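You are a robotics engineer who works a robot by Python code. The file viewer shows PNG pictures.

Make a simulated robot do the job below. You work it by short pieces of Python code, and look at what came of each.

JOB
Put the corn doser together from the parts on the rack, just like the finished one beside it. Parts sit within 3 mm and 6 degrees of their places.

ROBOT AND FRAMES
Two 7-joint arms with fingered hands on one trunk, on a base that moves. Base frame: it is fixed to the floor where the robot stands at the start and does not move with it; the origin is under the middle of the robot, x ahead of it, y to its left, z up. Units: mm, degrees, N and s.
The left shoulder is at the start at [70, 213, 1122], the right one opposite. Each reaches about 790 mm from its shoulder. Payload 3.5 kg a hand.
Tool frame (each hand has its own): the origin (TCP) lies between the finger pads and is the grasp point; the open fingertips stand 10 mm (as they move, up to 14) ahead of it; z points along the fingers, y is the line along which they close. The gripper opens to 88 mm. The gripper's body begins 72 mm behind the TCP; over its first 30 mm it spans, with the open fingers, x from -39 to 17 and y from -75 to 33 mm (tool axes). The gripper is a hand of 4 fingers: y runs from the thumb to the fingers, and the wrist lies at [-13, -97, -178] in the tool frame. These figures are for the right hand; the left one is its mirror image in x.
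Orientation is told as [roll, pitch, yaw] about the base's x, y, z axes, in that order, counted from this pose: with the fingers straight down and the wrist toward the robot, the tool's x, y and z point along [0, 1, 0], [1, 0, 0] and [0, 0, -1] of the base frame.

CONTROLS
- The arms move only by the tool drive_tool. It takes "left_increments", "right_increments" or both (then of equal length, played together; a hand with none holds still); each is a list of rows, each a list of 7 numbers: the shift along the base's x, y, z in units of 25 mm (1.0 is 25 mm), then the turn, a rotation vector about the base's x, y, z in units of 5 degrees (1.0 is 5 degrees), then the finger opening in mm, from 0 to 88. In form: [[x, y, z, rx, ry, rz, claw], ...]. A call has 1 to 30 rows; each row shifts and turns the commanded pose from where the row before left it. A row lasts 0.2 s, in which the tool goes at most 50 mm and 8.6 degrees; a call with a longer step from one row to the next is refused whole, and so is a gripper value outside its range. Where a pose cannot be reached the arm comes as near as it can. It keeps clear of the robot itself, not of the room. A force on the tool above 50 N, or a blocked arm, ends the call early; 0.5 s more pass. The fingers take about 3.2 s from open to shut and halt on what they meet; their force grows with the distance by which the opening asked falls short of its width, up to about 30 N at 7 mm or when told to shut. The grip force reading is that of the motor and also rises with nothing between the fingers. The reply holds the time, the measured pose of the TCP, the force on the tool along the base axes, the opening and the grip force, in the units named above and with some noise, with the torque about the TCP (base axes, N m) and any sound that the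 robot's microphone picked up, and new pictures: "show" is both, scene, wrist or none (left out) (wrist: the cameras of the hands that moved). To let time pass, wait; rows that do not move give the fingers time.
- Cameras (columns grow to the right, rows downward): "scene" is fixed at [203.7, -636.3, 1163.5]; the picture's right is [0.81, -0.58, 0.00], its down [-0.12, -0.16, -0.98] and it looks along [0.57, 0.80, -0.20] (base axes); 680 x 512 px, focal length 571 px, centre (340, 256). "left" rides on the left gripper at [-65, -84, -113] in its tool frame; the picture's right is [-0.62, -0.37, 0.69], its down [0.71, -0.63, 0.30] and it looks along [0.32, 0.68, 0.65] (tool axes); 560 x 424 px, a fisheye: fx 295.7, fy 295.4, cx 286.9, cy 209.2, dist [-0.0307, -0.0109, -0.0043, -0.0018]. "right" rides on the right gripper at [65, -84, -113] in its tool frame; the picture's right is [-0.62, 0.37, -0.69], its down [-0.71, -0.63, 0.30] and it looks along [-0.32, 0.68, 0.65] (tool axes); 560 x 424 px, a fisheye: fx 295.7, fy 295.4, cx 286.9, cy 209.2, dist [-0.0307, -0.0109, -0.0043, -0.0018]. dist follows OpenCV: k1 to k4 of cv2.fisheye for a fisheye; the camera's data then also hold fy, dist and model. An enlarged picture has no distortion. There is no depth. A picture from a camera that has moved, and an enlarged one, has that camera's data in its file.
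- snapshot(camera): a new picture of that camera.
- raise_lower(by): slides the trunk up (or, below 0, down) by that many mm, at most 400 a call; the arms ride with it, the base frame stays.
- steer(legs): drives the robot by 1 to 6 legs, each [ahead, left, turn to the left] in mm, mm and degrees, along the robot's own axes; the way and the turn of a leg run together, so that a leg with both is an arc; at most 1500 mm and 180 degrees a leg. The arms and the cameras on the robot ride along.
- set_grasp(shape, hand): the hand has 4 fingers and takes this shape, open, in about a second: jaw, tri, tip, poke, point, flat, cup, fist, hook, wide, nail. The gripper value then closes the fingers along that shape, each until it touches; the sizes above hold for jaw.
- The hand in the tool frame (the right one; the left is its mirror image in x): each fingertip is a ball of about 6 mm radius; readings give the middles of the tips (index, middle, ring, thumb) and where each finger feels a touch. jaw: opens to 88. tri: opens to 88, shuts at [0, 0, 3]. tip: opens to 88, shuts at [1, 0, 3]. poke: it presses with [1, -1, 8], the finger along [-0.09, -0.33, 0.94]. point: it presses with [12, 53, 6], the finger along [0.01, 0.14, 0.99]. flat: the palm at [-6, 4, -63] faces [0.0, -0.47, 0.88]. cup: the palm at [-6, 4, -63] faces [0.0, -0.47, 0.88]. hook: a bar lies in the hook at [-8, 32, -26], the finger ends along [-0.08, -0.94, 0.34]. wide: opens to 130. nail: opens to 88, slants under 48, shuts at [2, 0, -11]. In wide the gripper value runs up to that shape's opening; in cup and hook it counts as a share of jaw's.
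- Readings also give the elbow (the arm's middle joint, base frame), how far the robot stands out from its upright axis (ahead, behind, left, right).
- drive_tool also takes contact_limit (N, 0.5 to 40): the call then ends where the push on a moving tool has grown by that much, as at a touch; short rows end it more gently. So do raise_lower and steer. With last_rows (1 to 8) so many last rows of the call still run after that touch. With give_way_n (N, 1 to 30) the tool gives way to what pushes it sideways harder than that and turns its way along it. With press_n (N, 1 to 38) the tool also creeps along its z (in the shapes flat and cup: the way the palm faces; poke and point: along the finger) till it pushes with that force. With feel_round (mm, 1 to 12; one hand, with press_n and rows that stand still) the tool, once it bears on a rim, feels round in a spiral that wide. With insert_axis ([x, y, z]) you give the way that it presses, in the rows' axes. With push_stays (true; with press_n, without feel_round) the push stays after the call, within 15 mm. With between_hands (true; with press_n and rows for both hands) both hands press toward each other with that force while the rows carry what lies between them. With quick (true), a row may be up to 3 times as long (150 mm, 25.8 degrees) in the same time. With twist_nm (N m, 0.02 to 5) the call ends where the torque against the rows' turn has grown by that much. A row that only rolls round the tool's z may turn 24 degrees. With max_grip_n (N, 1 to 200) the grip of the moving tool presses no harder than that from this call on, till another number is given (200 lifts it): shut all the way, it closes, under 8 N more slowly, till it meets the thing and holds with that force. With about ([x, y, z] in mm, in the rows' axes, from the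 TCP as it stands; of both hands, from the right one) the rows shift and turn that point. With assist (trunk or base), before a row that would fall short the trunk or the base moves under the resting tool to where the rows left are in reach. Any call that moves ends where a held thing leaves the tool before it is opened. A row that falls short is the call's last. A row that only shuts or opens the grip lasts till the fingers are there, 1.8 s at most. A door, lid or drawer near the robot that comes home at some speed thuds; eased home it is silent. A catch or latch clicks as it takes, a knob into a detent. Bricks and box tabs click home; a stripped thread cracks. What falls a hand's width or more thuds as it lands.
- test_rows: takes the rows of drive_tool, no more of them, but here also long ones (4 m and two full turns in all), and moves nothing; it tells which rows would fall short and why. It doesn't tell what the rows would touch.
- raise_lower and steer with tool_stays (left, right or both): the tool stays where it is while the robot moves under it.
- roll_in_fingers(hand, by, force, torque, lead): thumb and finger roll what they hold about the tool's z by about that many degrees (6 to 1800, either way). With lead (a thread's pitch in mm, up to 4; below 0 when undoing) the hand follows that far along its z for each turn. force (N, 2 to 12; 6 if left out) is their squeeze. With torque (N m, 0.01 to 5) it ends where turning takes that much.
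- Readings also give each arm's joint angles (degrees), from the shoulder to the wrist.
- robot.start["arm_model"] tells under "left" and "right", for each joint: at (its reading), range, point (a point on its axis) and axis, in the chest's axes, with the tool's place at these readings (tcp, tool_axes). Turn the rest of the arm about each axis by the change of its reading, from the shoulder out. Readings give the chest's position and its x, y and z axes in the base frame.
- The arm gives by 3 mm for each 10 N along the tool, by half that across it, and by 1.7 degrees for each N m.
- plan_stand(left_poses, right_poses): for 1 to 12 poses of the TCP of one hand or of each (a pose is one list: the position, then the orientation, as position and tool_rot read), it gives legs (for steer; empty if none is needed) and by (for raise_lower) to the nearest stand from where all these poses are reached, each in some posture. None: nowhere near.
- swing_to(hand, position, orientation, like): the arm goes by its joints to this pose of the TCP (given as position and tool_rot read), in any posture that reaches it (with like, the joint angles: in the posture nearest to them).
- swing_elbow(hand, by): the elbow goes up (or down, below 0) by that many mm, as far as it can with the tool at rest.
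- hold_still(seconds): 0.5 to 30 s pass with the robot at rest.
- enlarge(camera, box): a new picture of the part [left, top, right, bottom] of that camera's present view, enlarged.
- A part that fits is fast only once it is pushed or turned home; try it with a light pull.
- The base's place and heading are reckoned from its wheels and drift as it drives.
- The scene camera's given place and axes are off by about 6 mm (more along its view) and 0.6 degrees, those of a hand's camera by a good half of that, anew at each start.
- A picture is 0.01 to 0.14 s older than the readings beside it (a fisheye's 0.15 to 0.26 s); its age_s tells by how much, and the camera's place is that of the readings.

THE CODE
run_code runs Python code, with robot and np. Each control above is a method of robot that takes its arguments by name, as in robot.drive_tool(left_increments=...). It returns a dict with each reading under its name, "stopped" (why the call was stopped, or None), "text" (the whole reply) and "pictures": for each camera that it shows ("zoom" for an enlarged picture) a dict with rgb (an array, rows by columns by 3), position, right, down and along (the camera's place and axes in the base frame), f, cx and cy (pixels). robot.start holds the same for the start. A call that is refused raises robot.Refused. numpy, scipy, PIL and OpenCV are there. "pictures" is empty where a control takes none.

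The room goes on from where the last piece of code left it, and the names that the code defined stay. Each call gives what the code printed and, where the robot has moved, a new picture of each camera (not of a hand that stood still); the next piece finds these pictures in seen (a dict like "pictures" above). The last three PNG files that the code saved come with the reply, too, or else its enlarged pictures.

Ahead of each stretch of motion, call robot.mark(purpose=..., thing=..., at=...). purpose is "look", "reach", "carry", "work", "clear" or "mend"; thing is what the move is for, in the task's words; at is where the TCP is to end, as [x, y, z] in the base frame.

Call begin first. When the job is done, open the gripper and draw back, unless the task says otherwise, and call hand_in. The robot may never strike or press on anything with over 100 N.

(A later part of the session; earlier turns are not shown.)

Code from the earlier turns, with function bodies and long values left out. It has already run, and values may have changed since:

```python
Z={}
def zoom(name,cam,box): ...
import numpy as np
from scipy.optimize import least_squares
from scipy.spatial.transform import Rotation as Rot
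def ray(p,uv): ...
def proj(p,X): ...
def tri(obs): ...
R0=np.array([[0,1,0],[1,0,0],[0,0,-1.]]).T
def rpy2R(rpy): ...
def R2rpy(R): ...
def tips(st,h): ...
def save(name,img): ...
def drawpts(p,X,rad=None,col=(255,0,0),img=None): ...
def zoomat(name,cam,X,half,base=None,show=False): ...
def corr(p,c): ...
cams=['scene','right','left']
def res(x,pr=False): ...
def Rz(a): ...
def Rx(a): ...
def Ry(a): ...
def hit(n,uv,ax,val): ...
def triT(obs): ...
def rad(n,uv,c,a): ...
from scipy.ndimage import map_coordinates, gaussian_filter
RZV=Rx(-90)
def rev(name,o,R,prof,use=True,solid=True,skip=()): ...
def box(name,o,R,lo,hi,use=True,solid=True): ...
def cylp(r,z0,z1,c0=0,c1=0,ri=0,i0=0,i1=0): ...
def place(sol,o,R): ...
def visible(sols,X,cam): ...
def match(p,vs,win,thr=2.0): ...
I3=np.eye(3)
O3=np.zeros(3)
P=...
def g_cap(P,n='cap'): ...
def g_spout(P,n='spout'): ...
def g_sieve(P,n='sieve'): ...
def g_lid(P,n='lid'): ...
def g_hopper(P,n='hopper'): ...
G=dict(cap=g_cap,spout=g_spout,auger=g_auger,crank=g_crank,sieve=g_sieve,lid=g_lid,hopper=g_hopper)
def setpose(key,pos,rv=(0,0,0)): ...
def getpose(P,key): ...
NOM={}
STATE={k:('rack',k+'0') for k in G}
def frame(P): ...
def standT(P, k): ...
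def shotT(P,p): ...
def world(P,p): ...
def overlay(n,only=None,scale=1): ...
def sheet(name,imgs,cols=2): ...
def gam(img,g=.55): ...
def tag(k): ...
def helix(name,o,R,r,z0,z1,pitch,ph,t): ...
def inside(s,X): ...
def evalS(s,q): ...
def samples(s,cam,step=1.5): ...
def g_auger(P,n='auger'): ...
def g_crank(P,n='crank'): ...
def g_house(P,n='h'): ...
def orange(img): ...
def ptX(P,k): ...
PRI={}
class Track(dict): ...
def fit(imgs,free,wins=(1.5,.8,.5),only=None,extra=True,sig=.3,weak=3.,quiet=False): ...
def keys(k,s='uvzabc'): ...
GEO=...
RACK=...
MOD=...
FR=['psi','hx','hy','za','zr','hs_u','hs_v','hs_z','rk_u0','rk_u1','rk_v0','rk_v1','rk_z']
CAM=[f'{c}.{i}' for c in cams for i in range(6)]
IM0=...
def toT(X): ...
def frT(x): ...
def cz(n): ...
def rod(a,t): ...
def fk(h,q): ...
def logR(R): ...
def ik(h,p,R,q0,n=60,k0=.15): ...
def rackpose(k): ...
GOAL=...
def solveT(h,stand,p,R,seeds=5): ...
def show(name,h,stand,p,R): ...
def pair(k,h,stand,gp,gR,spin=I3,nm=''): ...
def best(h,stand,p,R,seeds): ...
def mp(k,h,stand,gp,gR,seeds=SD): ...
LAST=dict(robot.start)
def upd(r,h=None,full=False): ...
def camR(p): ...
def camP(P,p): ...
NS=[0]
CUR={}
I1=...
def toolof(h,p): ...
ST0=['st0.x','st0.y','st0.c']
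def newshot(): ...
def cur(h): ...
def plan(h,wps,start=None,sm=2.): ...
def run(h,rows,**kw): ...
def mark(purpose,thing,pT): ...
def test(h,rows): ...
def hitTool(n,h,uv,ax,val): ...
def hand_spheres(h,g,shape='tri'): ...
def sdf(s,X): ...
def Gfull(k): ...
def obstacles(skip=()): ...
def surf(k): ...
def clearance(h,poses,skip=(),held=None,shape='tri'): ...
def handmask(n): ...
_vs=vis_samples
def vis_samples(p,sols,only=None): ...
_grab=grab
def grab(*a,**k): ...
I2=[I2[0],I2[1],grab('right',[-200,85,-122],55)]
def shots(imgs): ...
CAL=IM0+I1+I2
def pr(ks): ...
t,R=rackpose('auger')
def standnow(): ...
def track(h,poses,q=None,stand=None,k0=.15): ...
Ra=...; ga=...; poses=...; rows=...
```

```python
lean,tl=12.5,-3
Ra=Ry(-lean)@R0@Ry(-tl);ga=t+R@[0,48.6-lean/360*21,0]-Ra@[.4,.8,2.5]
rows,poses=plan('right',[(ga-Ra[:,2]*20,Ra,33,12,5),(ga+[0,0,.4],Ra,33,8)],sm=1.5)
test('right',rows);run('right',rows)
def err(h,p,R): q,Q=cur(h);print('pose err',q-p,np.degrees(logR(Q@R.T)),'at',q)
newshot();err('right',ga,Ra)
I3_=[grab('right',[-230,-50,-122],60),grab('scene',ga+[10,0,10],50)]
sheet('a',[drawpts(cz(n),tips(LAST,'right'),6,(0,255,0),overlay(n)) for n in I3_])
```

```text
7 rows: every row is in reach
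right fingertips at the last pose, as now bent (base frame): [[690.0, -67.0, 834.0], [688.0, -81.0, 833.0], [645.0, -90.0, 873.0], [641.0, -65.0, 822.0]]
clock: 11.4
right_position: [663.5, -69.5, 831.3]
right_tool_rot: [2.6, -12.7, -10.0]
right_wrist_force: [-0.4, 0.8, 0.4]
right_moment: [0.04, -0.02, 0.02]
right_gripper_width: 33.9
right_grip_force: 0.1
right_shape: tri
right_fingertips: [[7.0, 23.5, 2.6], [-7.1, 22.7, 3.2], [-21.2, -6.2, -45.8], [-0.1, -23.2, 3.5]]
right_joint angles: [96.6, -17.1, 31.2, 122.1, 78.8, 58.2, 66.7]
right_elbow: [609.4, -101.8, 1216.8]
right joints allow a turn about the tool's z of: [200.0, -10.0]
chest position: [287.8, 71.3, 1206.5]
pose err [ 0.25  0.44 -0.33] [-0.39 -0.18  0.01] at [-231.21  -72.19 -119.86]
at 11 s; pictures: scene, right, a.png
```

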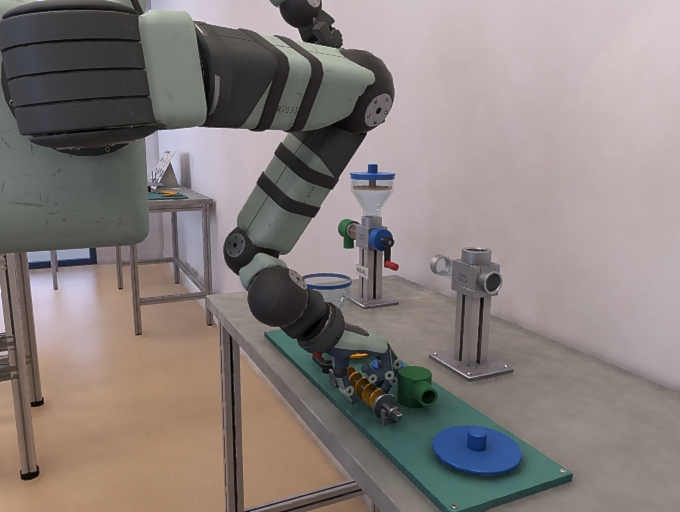

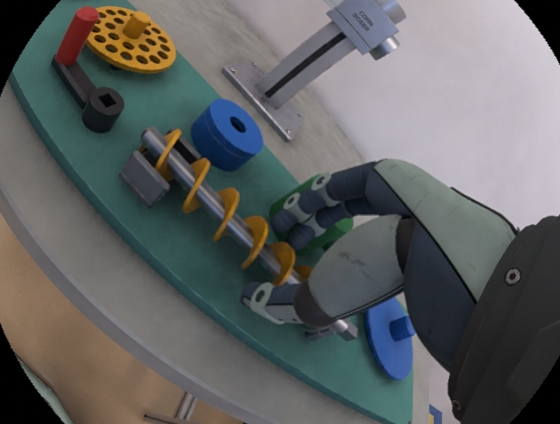

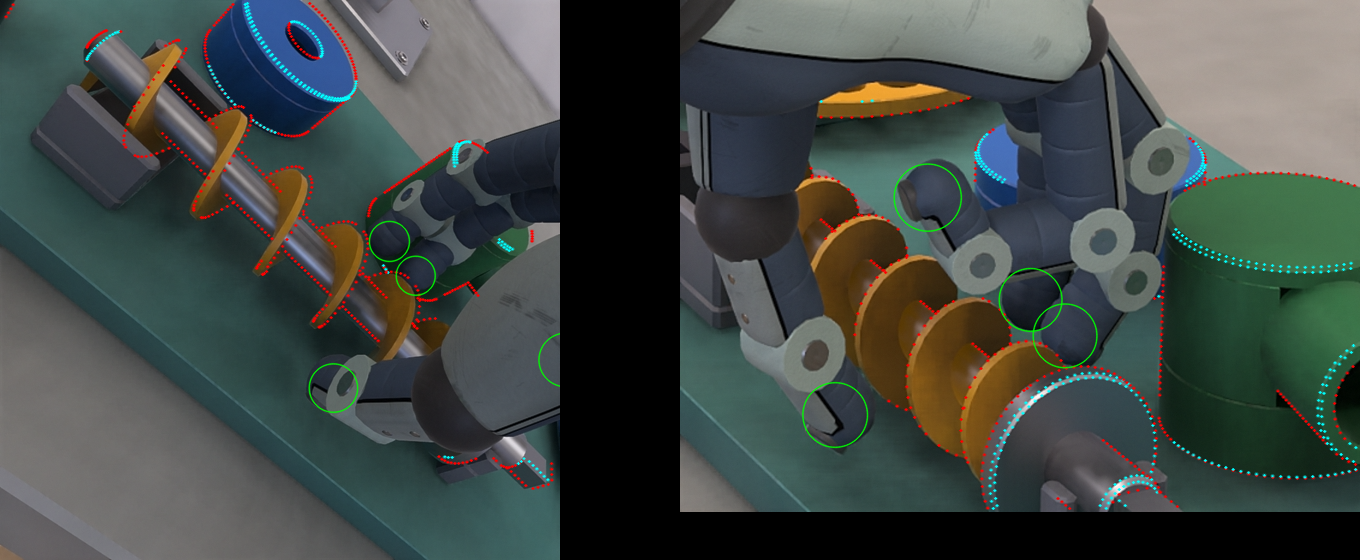

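```python
I3_=[I3_[0],grab('right',[-200,70,-122],45),grab('right',[0,-10,0],60,['h_'])]
fit(I3_,shots(I3_),wins=(1.5,.8,.5),extra=False)
def grip(h,g,n=1,**kw): return run(h,[[0,0,0,0,0,0,g]]*n,**kw)
grip('right',0,2,max_grip_n=18)
newshot()
I4=[grab('right',[-230,-50,-122],60),grab('scene',ga+[0,-10,5],55)]
sheet('a',[drawpts(cz(n),tips(LAST,'right'),6,(0,255,0),overlay(n)) for n in I4])
```

```text
r3_49:0.06(539) r3_51:0.09(566) r3_52:0.07(203)
sh3r.u=0.01~0.07, sh3r.v=-0.14~0.04, sh3r.z=1.47~0.07, sh3r.a=0.04~0.02, sh3r.b=0.01~0.02, sh3r.c=0.02~0.02
clock: 13.7
right_position: [665.4, -70.0, 831.9]
right_tool_rot: [2.4, -12.7, -9.8]
right_wrist_force: [1.4, 0.1, 1.7]
right_mean force: [0.71, 0.29, 0.67]
right_moment: [-0.02, -0.04, 0.07]
right_gripper_width: 3.2
right_grip_force: 17.7
right_shape: tri
right_fingertips: [[7.1, 7.8, 2.9], [-13.0, 7.7, 3.7], [-20.6, -6.0, -51.4], [-1.2, -9.5, 3.3]]
right_touch: [[7.3, 5.1, 3.6], [-13.4, 5.4, 3.8], -, [-2.1, -5.6, 3.2]]
right_joint angles: [96.8, -17.1, 31.3, 122.1, 78.7, 58.2, 66.5]
right_elbow: [608.3, -102.3, 1218.2]
right joints allow a turn about the tool's z of: [200.0, -10.0]
chest position: [287.9, 71.6, 1206.5]
at 14 s; pictures: scene, right, a.png
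```

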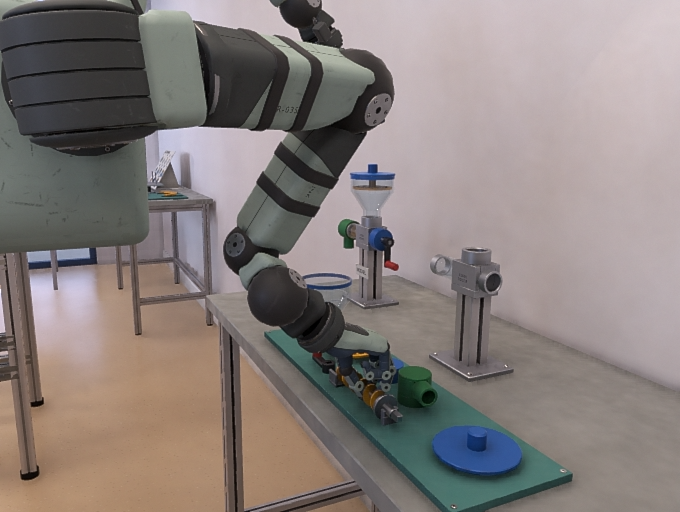

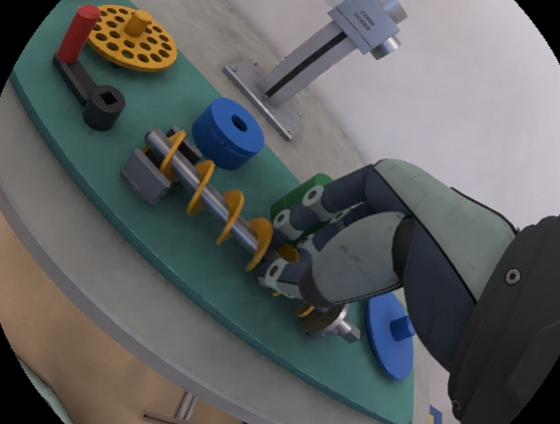

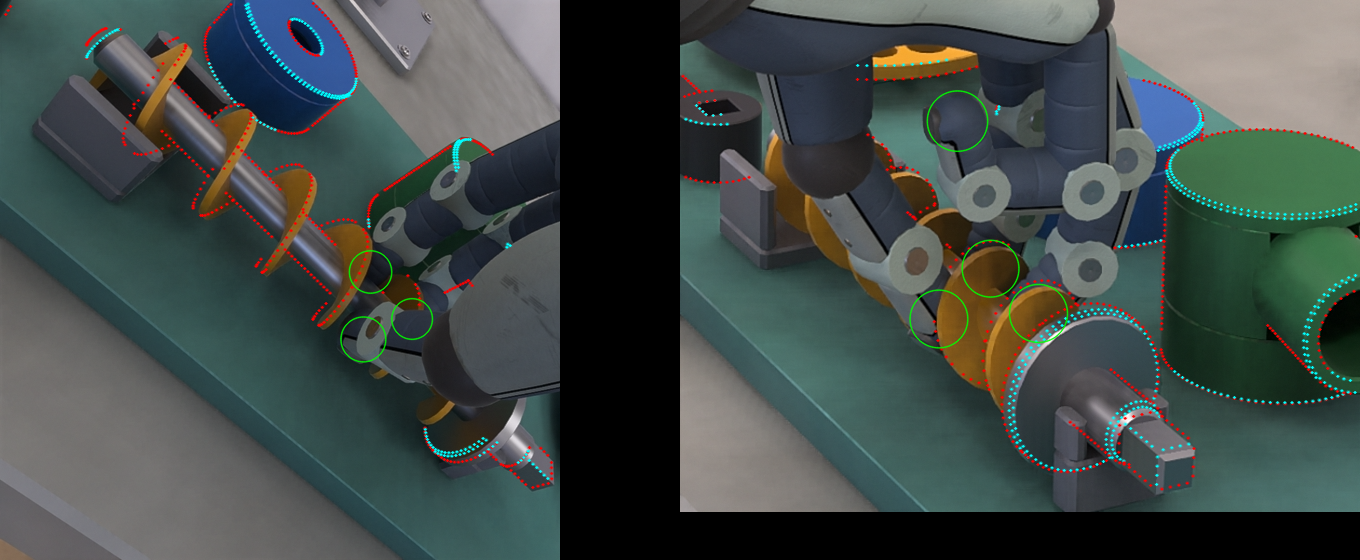

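```python
def newshot():
    NS[0]+=1
    CUR['pics']={c:robot.snapshot(camera=c)['pictures'][c] for c in cams}
    CUR['tool']={h:toolof(h,CUR['pics'][h]) for h in('left','right')}
    CUR['shots']={h:f'sh{NS[0]}{h[0]}' for h in('left','right')}
    for k in CUR['shots'].values():
        setpose(k,O3)
        for a in 'uvz':PRI[f'{k}.{a}']=(0,.8)
        for a in 'abc':PRI[f'{k}.{a}']=(0,.08)
def newkey(k,mode,t,R):
    key=f'{k}{NS[0]}{mode[0]}';setpose(key,t);NOM[key]=R;STATE[k]=(mode,key);return key
def truetool(h):
    tp,R=CUR['tool'][h];d,Rd=getpose(P,CUR['shots'][h]);return toT(tp+d),frame(P)[1].T@Rd@R
def partpose(k):
    mode,key=STATE[k];t,R=getpose(P,key)
    if mode=='rack':return t+[0,0,P['zr']-P['za']],R
    if mode=='house':return t,R
    p,Rt=truetool(mode);return p+Rt@t,Rt@R
def attach(k,h):
    t,R=partpose(k);p,Rt=truetool(h);return newkey(k,h,Rt.T@(t-p),Rt.T@R)
def detach(k): return newkey(k,'house',*partpose(k))
def renew(k): return newkey(k,STATE[k][0],*getpose(P,STATE[k][1]))
def held(k): return (k,)+getpose(P,STATE[k][1])
def toolfor(k,t,R):
    _,a,B=held(k);Rt=R@B.T;return np.array(t,float)-Rt@a,Rt
def report(k):
    t,R=partpose(k);print(k,'at',t,'off goal',t-GOAL[k][0],'rot',np.degrees(logR(R@GOAL[k][1].T)))
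newshot();t,R=partpose('auger');key=newkey('auger','house',t+[0,-3,0],R)
I4=[grab('right',[-230,-50,-122],60),grab('scene',ga+[0,-30,5],55,['auger']),grab('right',[-200,70,-122],45)]
fit(I4,shots(I4)+keys(key),wins=(2,1.5,.8,.5),extra=False)
sheet('a',[overlay(n) for n in I4[:2]])
attach('auger','right');print(held('auger'))
p0,Rc=cur('right');p1,R1=toolfor('auger',[0,-200,0],I3)
rows,poses=plan('right',[(p0+[0,0,22],Rc,0,8),(p0+[12,-10,62],R1,0,20),(p1+[-50,-10,0],R1,0,32),(p1,R1,0,20)],sm=2.5)
clearance('right',poses,held=held('auger'));track('right',poses);test('right',rows);
```

```text
r5_55:0.06(505) s5_56:0.06(199) r5_57:0.08(564)
sh5r.u=-0.38~0.08, sh5r.v=-0.57~0.07, sh5r.z=-0.31~0.09, sh5r.a=-0.00~0.03, sh5r.b=-0.00~0.05, sh5r.c=-0.01~0.03, auger5h.u=-230.98~0.07, auger5h.v=-122.18~0.09, auger5h.z=-121.82~0.07, auger5h.a=-0.06~0.07, auger5h.b=1.80~1.19, auger5h.c=-0.38~0.08
('auger', array([-49.74,  -0.4 ,   0.02]), array([[-0.02,  1.  ,  0.04],
       [ 0.97,  0.01,  0.25],
       [ 0.25,  0.05, -0.97]]))
9:spout/1:rack 9:spout/3:rack 11:spout/7:rack 14:spout/14:rack 17:spout/24:rack 22:spout/25:spout 31:spout/27:spout 37:spout/31:spout 44:spout/39:spout 53:spout/48:spout 66:spout/59:spout 87:spout/69:h_blk 101:h_stub/49:h_stub 100:h_stub/34:h_stub 99:h_stub/22:h_stub 96:h_stub/17:h_stub 93:h_stub/16:h_stub 93:h_stub/17:h_stub
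margins [5, 5, 5, 6, 5, 5, 7, 13, 15, 18, 21, 25, 30, 35, 40, 44, 47, 47] end [113.  24.  40.  95.  26.  30. -25.]
17 rows: every row is in reach
right fingertips at the last pose, as now bent (base frame): [[886.0, -182.0, 952.0], [883.0, -201.0, 950.0], [855.0, -207.0, 999.0], [869.0, -187.0, 947.0]]
at 14 s; pictures: scene, a.png
```

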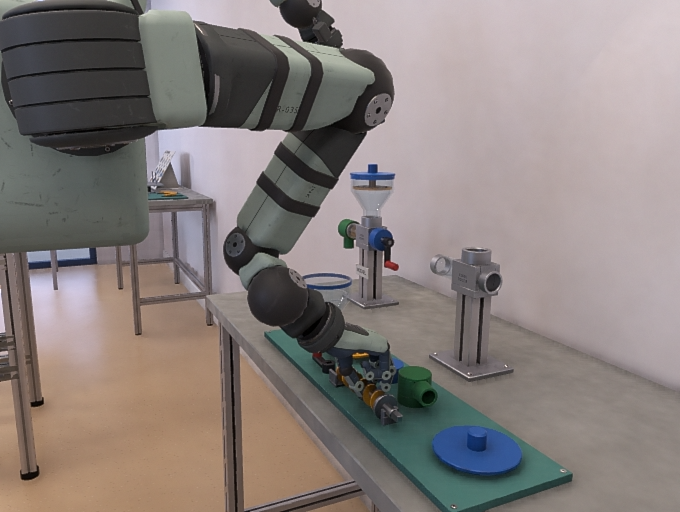

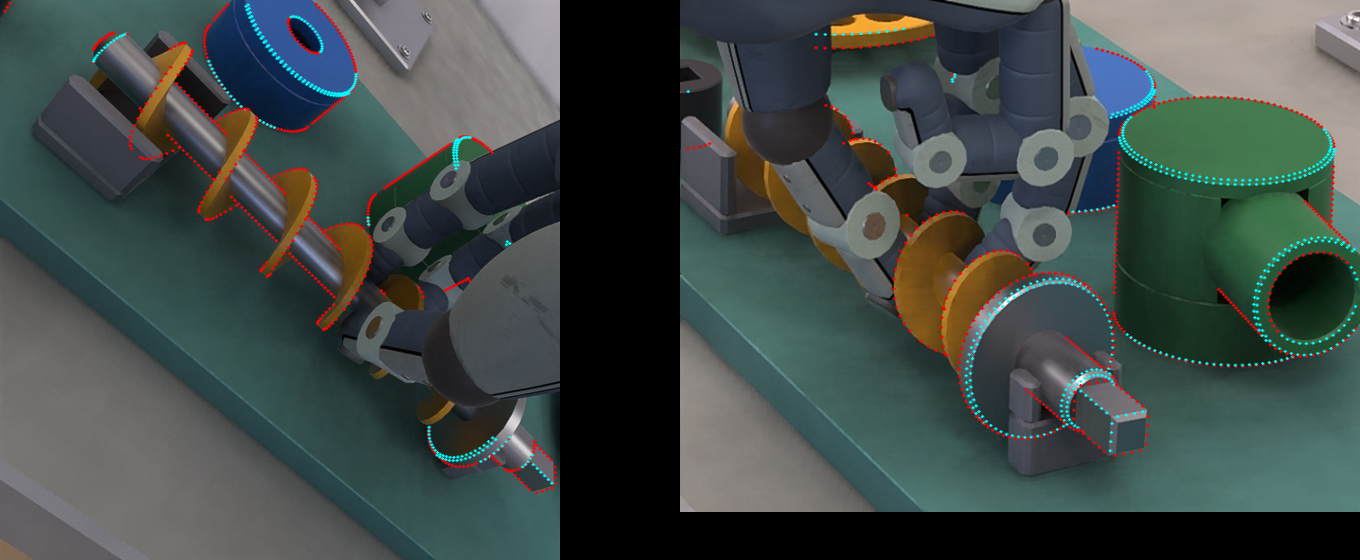

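```python
mark('carry','auger',toolfor('auger',[0,-112,0],I3)[0])
run('right',rows)
newshot();key=renew('auger');err('right',p1,R1)
I5=[grab('right',[0,-110,0],55,['auger','h_']),grab('right',[0,0,0],55,['auger','h_']),grab('scene',[0,-190,0],45,['auger','h_']),grab('scene',[0,-60,5],50,['auger','h_']),grab('left',[0,-60,0],70,['auger','h_']),grab('right',[-165,0,-125],90)]
sheet('a',[overlay(n) for n in I5],3)
```

```text
clock: 17.5
right_position: [875.7, -188.9, 951.6]
right_tool_rot: [3.0, -14.5, -9.6]
right_wrist_force: [-0.4, -0.4, -1.2]
right_moment: [-0.05, 0.0, 0.0]
right_gripper_width: 2.9
right_grip_force: 18.7
right_shape: tri
right_fingertips: [[5.7, 9.1, 3.2], [-8.9, 7.5, 2.7], [-20.3, -4.7, -53.8], [-0.1, -8.5, 1.8]]
right_touch: [[6.2, 5.0, 3.5], [-8.8, 4.3, 2.8], -, [0.7, -4.1, 2.3]]
right_joint angles: [121.0, 11.2, 20.9, 96.6, 14.3, 26.1, -9.9]
right_elbow: [563.5, -244.2, 1335.3]
right joints allow a turn about the tool's z of: [90.0, -120.0]
chest position: [288.5, 71.1, 1206.9]
pose err [-0.31 -1.18 -0.99] [0.41 0.14 0.13] at [  -0.99 -151.49    1.27]
at 18 s; pictures: scene, right
```

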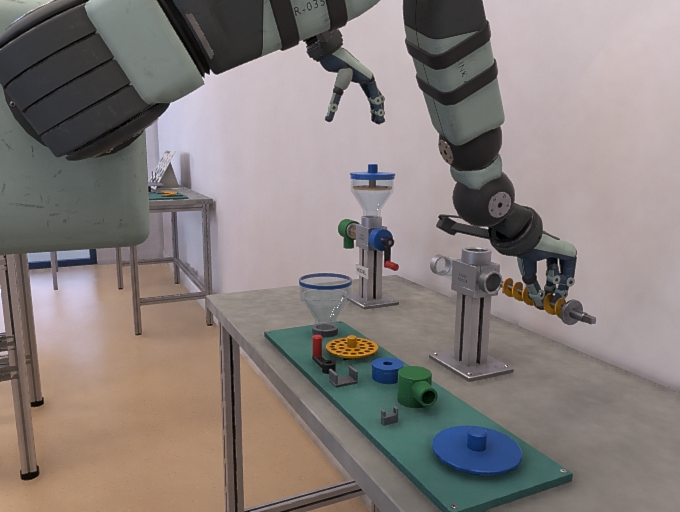

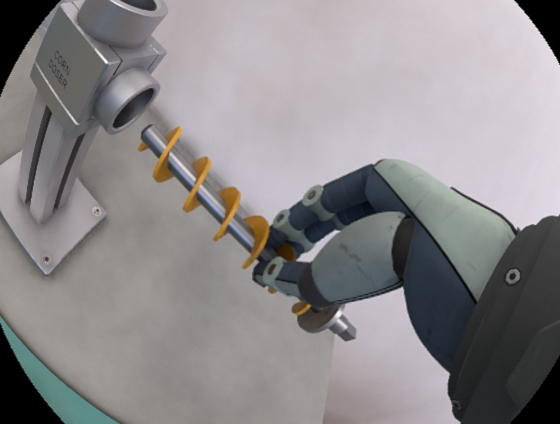

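```python
I5=I5[:5]
fit(I5,shots(I5)+keys(key),wins=(2.5,1.5,.8,.5),extra=False);report('auger')
sheet('a',[overlay(n) for n in I5[:4]],2)
```

```text
r6_58:0.07(350) r6_59:0.08(595) s6_60:0.21(131) s6_61:0.05(364) l6_62:0.13(702)
sh6r.u=-1.06~0.14, sh6r.v=0.17~0.06, sh6r.z=-0.86~0.10, sh6r.a=0.01~0.03, sh6r.b=0.01~0.07, sh6r.c=0.00~0.04, sh6l.u=0.64~0.39, sh6l.v=-0.63~0.28, sh6l.z=0.39~0.46, sh6l.a=0.13~0.05, sh6l.b=-0.03~0.07, sh6l.c=-0.13~0.05, auger6r.u=-47.51~0.07, auger6r.v=-0.16~0.12, auger6r.z=1.44~0.14, auger6r.a=-1.23~1.35, auger6r.b=1.23~0.08, auger6r.c=-0.63~0.09
auger at [  -0.74 -198.87   -3.42] off goal [  -0.74 -150.87   -3.42] rot [ 1.48 -1.1   1.  ]
at 18 s; pictures: a.png
```

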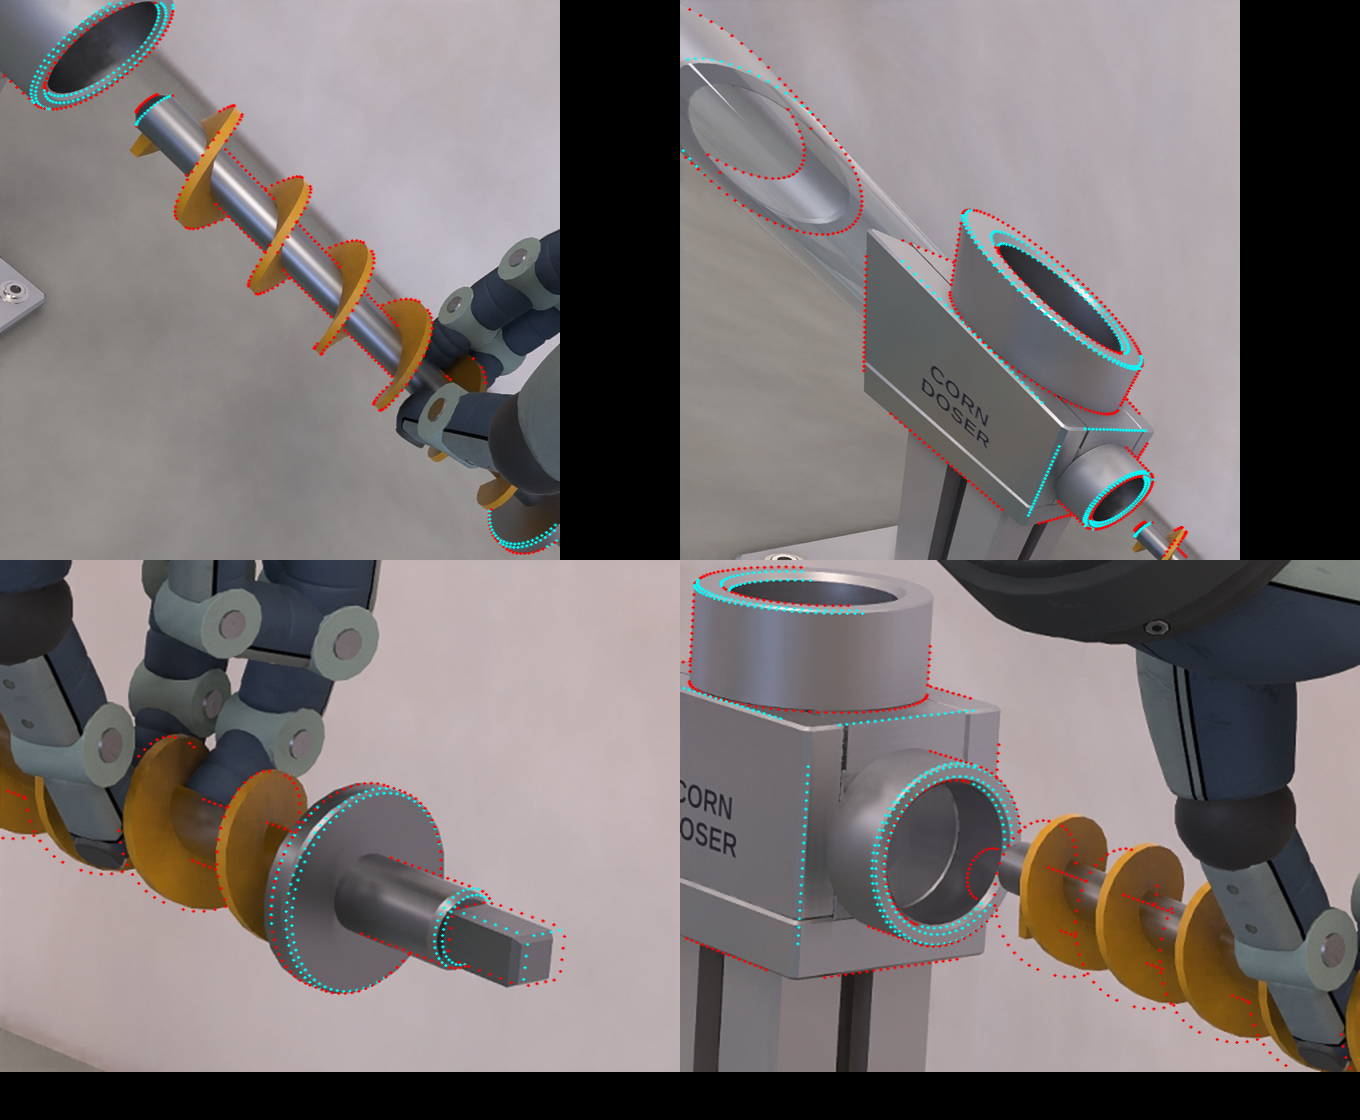

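```python
def initpts(k,obs,free='uvzabc'):
    key=STATE[k][1];ks=keys(key,free);x0=np.array([P[a] for a in ks])
    def f(x):
        P.update(zip(ks,x));t,R=partpose(k)
        return np.r_[np.concatenate([proj(cz(n),frT(t+R@np.array(L,float)))[0]-uv for n,uv,L in obs]),(x-x0)/3]
    s=least_squares(f,x0);print(f(s.x)[:-len(ks)].round(1))
initpts('auger',[(I5[0],(150,104),[0,142,0]),(I5[3],(1016-680,868-560),[0,140,0]),(I5[2],(530,959-560),[0,-33.7,0]),(I5[0],(405,368),[0,58,0])],'uvzbc')
I5.append(grab('right',[0,-205,0],35,['auger']))
fit(I5,shots(I5)+keys(key),wins=(2.5,2,1.5,.8,.5),extra=False);report('auger')
sheet('a',[overlay(I5[i]) for i in(0,5,2,3)],2);save('b',overlay(I5[4]))
```

```text
[10.2 -3.2 -8.8  7.5 -1.1  1.2  4.3 -4. ]
r6_58:0.06(350) r6_59:0.08(603) s6_60:0.19(135) s6_61:0.05(364) l6_62:0.12(700) r6_64:0.07(70)
sh6r.u=-1.09~0.13, sh6r.v=0.20~0.05, sh6r.z=-0.92~0.09, sh6r.a=0.02~0.03, sh6r.b=0.01~0.07, sh6r.c=-0.01~0.03, sh6l.u=0.63~0.39, sh6l.v=-0.64~0.28, sh6l.z=0.44~0.46, sh6l.a=0.14~0.05, sh6l.b=-0.03~0.07, sh6l.c=-0.13~0.05, auger6r.u=-47.53~0.07, auger6r.v=-0.14~0.08, auger6r.z=1.40~0.10, auger6r.a=-1.90~1.20, auger6r.b=1.24~0.07, auger6r.c=-0.68~0.08
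auger at [  -0.77 -198.88   -3.44] off goal [  -0.77 -150.88   -3.44] rot [ 1.49 -1.77  1.01]
at 18 s; pictures: a.png, b.png
```

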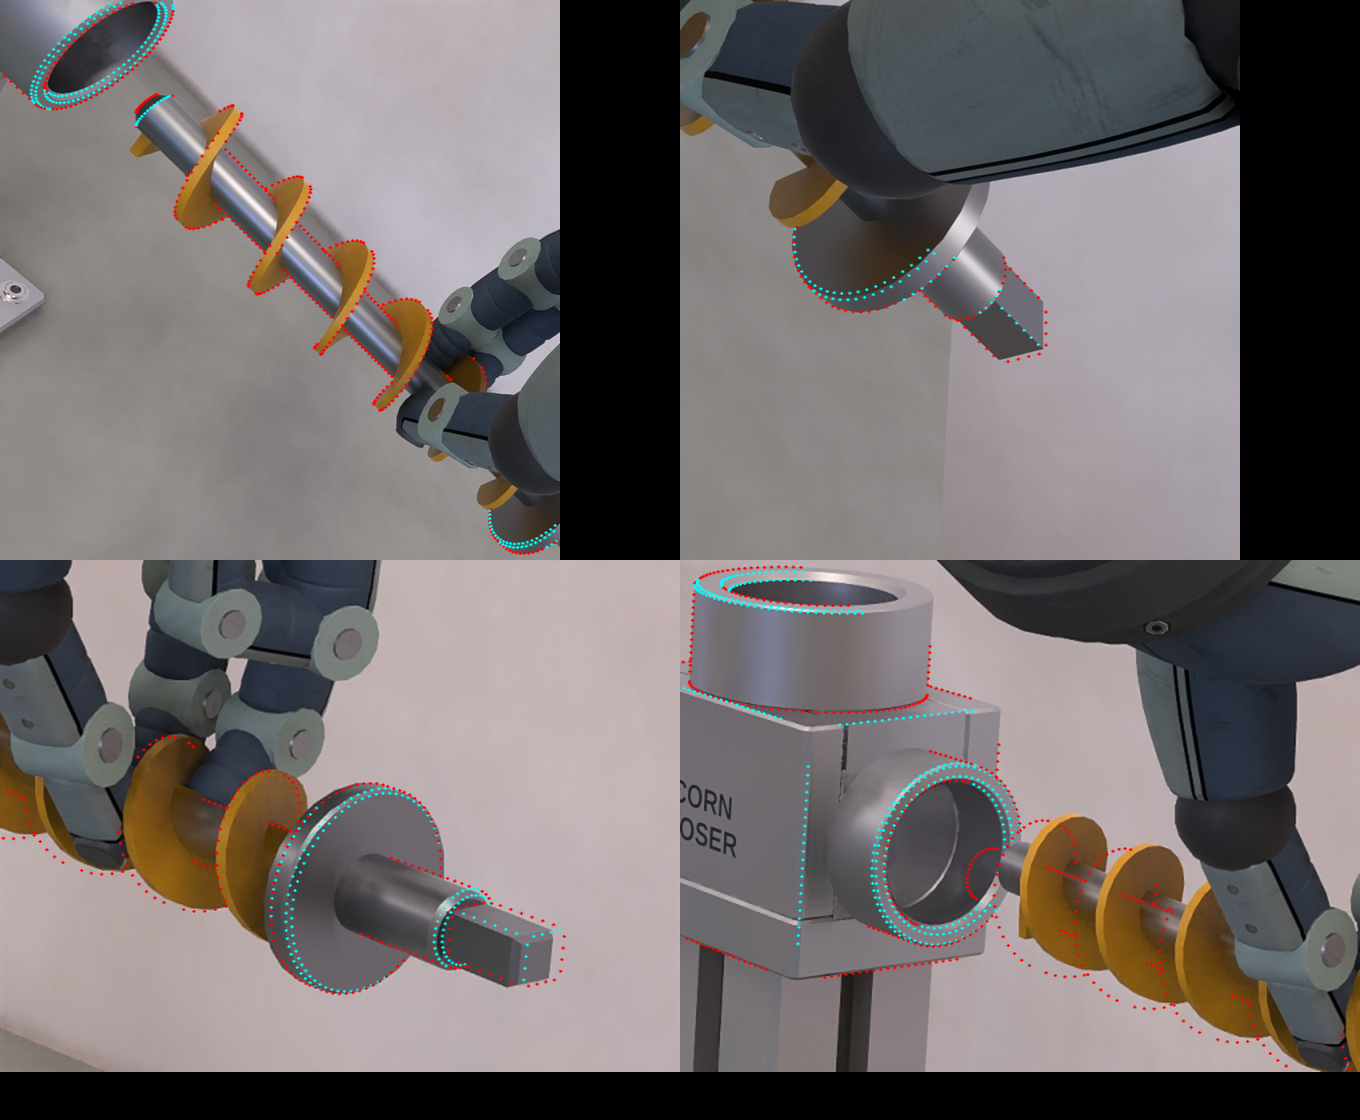

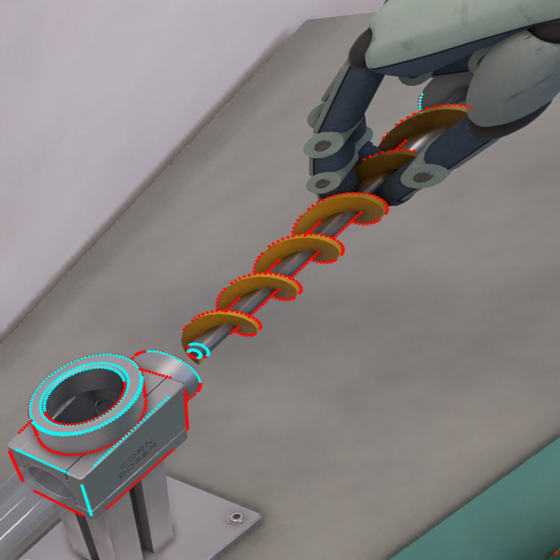

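```python
print([(n,Z[n]['age_s']) for n in I5])
upd(robot.hold_still(seconds=0.5),'right')
newshot();key=renew('auger');err('right',p1,R1)
I6=[grab('right',[0,-110,0],55,['auger','h_']),grab('right',[0,0,0],55,['auger','h_']),grab('scene',[0,-190,0],45,['auger','h_']),grab('scene',[0,-60,5],50,['auger','h_']),grab('left',[0,-60,0],70,['auger','h_']),grab('right',[0,-205,0],35,['auger'])]
sheet('a',[overlay(I6[i]) for i in(0,5,2,3)],2)
```

```text
[('r6_58', 0.26), ('r6_59', 0.26), ('s6_60', 0.084), ('s6_61', 0.084), ('l6_62', 0.225), ('r6_64', 0.26)]
clock: 18.0
right_position: [875.7, -188.9, 951.4]
right_tool_rot: [3.0, -14.5, -9.6]
right_wrist_force: [0.5, -0.1, -0.9]
right_mean force: [-0.07, 0.1, -0.31]
right_moment: [-0.01, -0.03, 0.01]
right_gripper_width: 3.1
right_grip_force: 17.9
right_shape: tri
right_fingertips: [[5.7, 9.1, 3.2], [-9.8, 5.9, 3.1], [-20.3, -4.7, -53.8], [0.7, -9.0, 3.4]]
right_touch: [[5.9, 6.2, 3.6], [-8.5, 2.7, 2.4], -, [-0.5, -4.9, 3.6]]
right_joint angles: [121.0, 11.2, 20.9, 96.6, 14.3, 26.2, -9.9]
right_elbow: [564.1, -246.2, 1334.7]
chest position: [288.6, 71.2, 1206.9]
pose err [-0.29 -1.23 -1.24] [0.39 0.12 0.12] at [  -0.97 -151.54    1.03]
at 18 s; pictures: scene, a.png
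```

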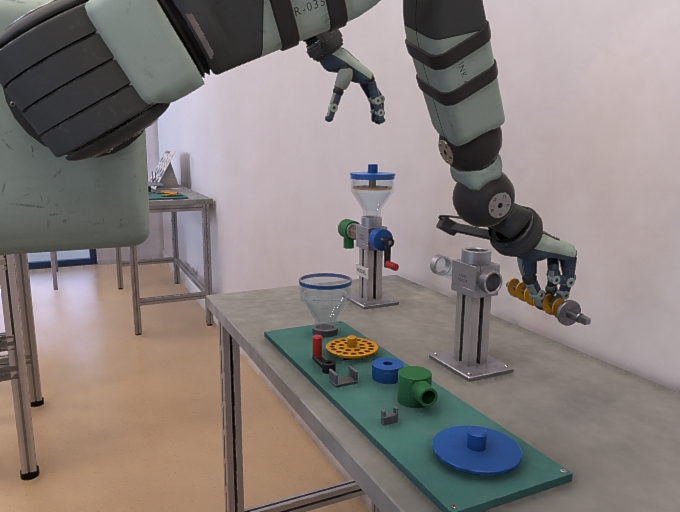

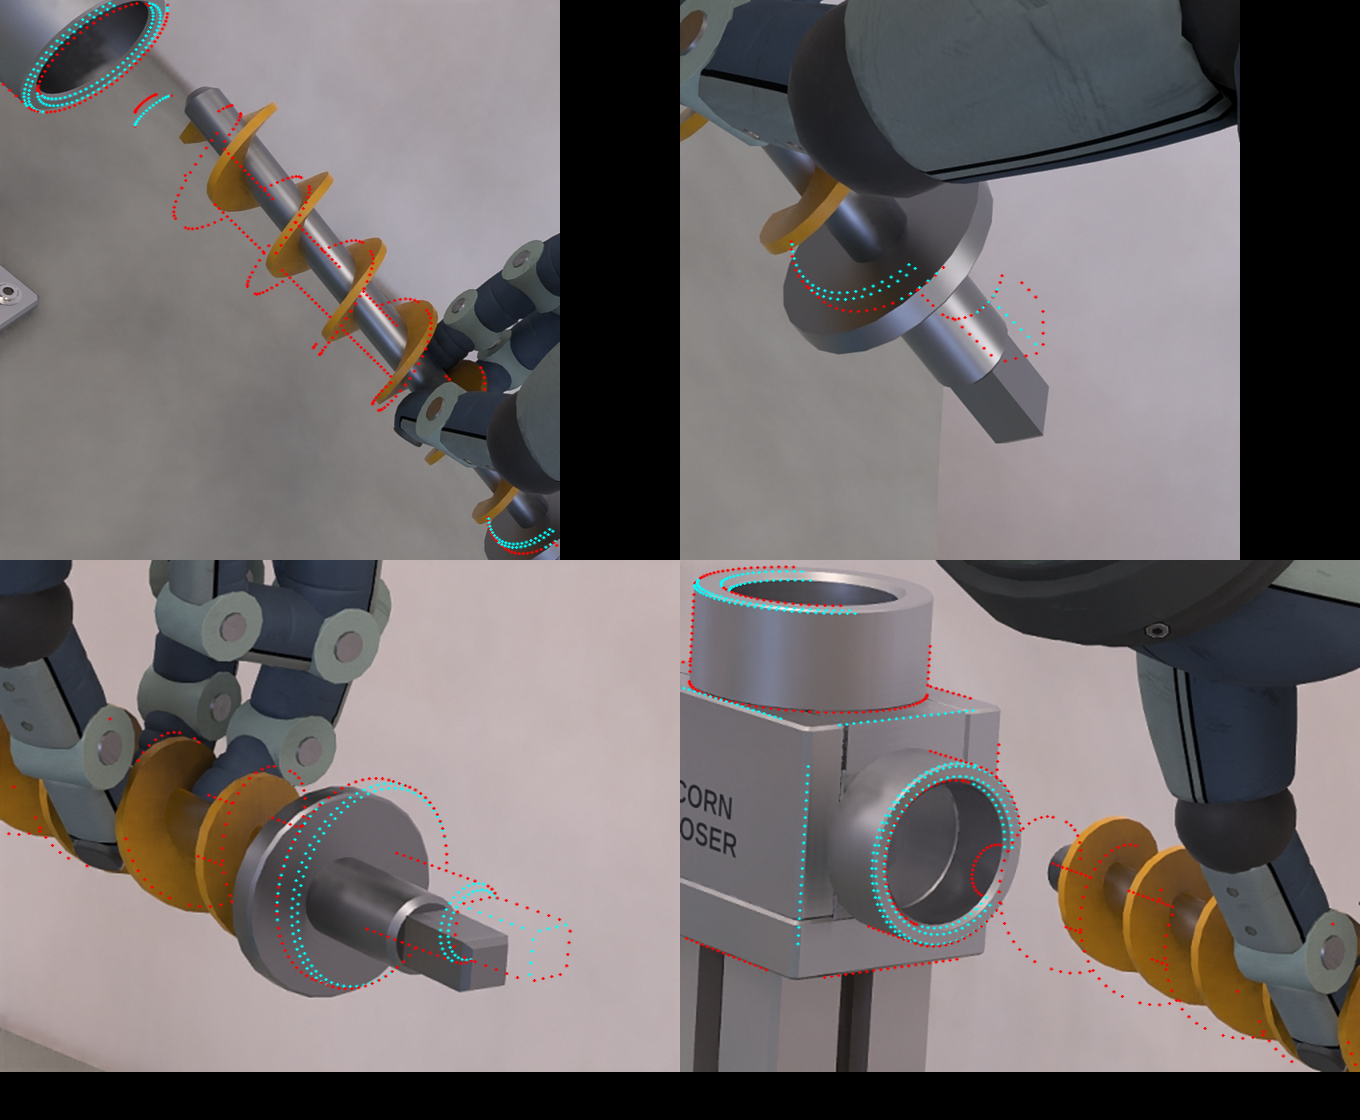

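```python
def search(imgs,key,axes,grid,pivot,win=1.0,only=None):
    """coarse search of turns about the part-frame point pivot"""
    t0,R0_=getpose(P,key);c=t0+R0_@pivot;out=[]
    import itertools
    def put(a):
        rv=np.zeros(3);rv[list(axes)]=a;D=Rot.from_rotvec(np.radians(rv)).as_matrix();NOM[key]=D@R0_;setpose(key,c-D@R0_@pivot)
    for a in itertools.product(*grid):
        put(a);s=0
        for n in imgs:
            p=cz(n);s_=[x for x in world(P,Z[n]) if x['name']=='auger_fl'][0];s_=dict(s_,r=11);z=np.linspace(65,132,200)
            uv=proj(p,evalS(s_,np.c_[0*z,0*z,(z-P['ph'])/P['pitch']*2*np.pi]))
            if 'or' not in Z[n]['cache']:Z[n]['cache']['or']=gaussian_filter(orange(Z[n]['rgb'])*1.,3)
            s+=map_coordinates(Z[n]['cache']['or'],uv[:,::-1].T,order=1).sum()
        out.append((s,a))
    put(max(out)[1])
def augpose(imgs):
    key=STATE['auger'][1];search(imgs[:1],key,(1,2),(np.arange(-3,3.1,1),np.arange(-14,14.1,.7)),np.array([0,47.5,0]))
    fit(imgs,shots(imgs)+keys(key),wins=(2.5,1.5,.8,.5),extra=False,quiet=True);fit(imgs,shots(imgs)+keys(key),wins=(.5,),extra=False);report('auger')
    t,R=partpose('auger');print('tip',t+R@[0,142,0])
augpose([I6[i] for i in(0,1,4,5)])
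for i in range(2):
    upd(robot.hold_still(seconds=0.5),'right');newshot();key=renew('auger')
    I7=[grab('right',[0,-110,0],55,['auger','h_']),grab('right',[0,0,0],55,['auger','h_']),grab('left',[0,-60,0],70,['auger','h_']),grab('right',[0,-205,0],35,['auger']),grab('scene',[0,-190,0],45,['auger','h_']),grab('scene',[0,-60,5],50,['auger','h_'])]
    augpose(I7[:4])
sheet('a',[overlay(I7[i]) for i in(0,3,4,5)],2)
```

```text
r7_65:0.06(321) r7_66:0.08(594) l7_69:0.13(713) r7_70:0.04(92)
sh7r.u=0.33~0.15, sh7r.v=-0.66~0.06, sh7r.z=-0.30~0.13, sh7r.a=-0.02~0.04, sh7r.b=-0.00~0.07, sh7r.c=-0.06~0.04, sh7l.u=0.18~0.40, sh7l.v=-0.58~0.30, sh7l.z=0.46~0.46, sh7l.a=0.06~0.05, sh7l.b=-0.01~0.07, sh7l.c=-0.05~0.06, auger7r.u=-47.80~0.09, auger7r.v=-8.00~0.09, auger7r.z=-1.12~0.12, auger7r.a=-1.61~1.29, auger7r.b=-0.10~0.21, auger7r.c=-1.76~0.15
auger at [  -7.49 -200.     -2.59] off goal [  -7.49 -152.     -2.59] rot [ 0.85 -3.1  -9.02]
tip [ 14.71 -59.77   0.1 ]
clock: 18.5
right_position: [875.7, -188.9, 951.4]
right_tool_rot: [3.0, -14.5, -9.6]
right_wrist_force: [-0.4, -0.6, 0.0]
right_mean force: [0.02, 0.1, -0.6]
right_moment: [-0.01, -0.01, -0.02]
right_gripper_width: 0.7
right_grip_force: 17.8
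right_shape: tri
right_fingertips: [[6.3, 7.2, 4.0], [-4.8, 5.7, 3.1], [-20.3, -4.7, -53.8], [0.2, -9.5, 2.7]]
right_touch: [[5.7, 5.0, 3.9], [-3.7, 4.9, 1.7], -, [0.1, -7.1, 3.2]]
right_joint angles: [121.0, 11.2, 20.9, 96.6, 14.3, 26.2, -9.9]
right_elbow: [564.1, -246.2, 1334.7]
chest position: [288.6, 71.2, 1206.9]
r8_71:0.06(337) r8_72:0.08(588) l8_73:0.12(703) r8_74:0.07(75)
sh8r.u=0.27~0.15, sh8r.v=-0.64~0.06, sh8r.z=-0.43~0.13, sh8r.a=-0.01~0.04, sh8r.b=0.00~0.07, sh8r.c=-0.07~0.04, sh8l.u=0.16~0.40, sh8l.v=-0.54~0.30, sh8l.z=0.40~0.46, sh8l.a=0.05~0.05, sh8l.b=-0.02~0.07, sh8l.c=-0.05~0.06, auger8r.u=-47.18~0.09, auger8r.v=-3.01~0.10, auger8r.z=-1.52~0.13, auger8r.a=-2.34~1.35, auger8r.b=1.16~0.09, auger8r.c=0.51~0.18
auger at [  -2.93 -199.36   -1.04] off goal [  -2.93 -151.36   -1.04] rot [-1.45 -6.04 -2.4 ]
tip [  3.18 -57.53  -4.32]
clock: 19.0
right_position: [875.7, -189.0, 951.4]
right_tool_rot: [3.0, -14.5, -9.6]
right_wrist_force: [-0.9, -0.9, -0.8]
right_mean force: [-0.06, 0.07, -0.29]
right_moment: [0.01, -0.01, -0.04]
right_gripper_width: 0.9
right_grip_force: 18.1
right_shape: tri
right_fingertips: [[6.3, 7.2, 4.0], [-4.8, 5.7, 3.1], [-20.3, -4.7, -53.8], [0.2, -9.5, 2.7]]
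right_touch: [[5.3, 4.6, 4.2], [-3.8, 5.1, 2.0], -, [0.7, -8.0, 3.2]]
right_joint angles: [121.0, 11.2, 20.9, 96.6, 14.3, 26.2, -9.9]
right_elbow: [565.9, -246.2, 1333.9]
chest position: [288.6, 71.2, 1206.9]
r9_77:0.06(335) r9_78:0.08(591) l9_79:0.12(700) r9_80:0.06(68)
sh9l.u=0.19~0.40, sh9l.v=-0.47~0.30, sh9l.z=0.34~0.46, sh9l.a=0.06~0.05, sh9l.b=-0.01~0.07, sh9l.c=-0.05~0.06, sh9r.u=0.23~0.15, sh9r.v=-0.66~0.06, sh9r.z=-0.46~0.13, sh9r.a=-0.01~0.04, sh9r.b=0.00~0.07, sh9r.c=-0.06~0.04, auger9r.u=-47.14~0.08, auger9r.v=-1.72~0.09, auger9r.z=-2.01~0.13, auger9r.a=-0.58~1.36, auger9r.b=0.26~0.09, auger9r.c=-0.01~0.18
auger at [  -1.74 -199.35   -0.18] off goal [  -1.74 -151.35   -0.18] rot [-2.58 -6.8  -0.52]
tip [ -0.07 -57.5   -6.49]
at 19 s; pictures: scene, a.png
```

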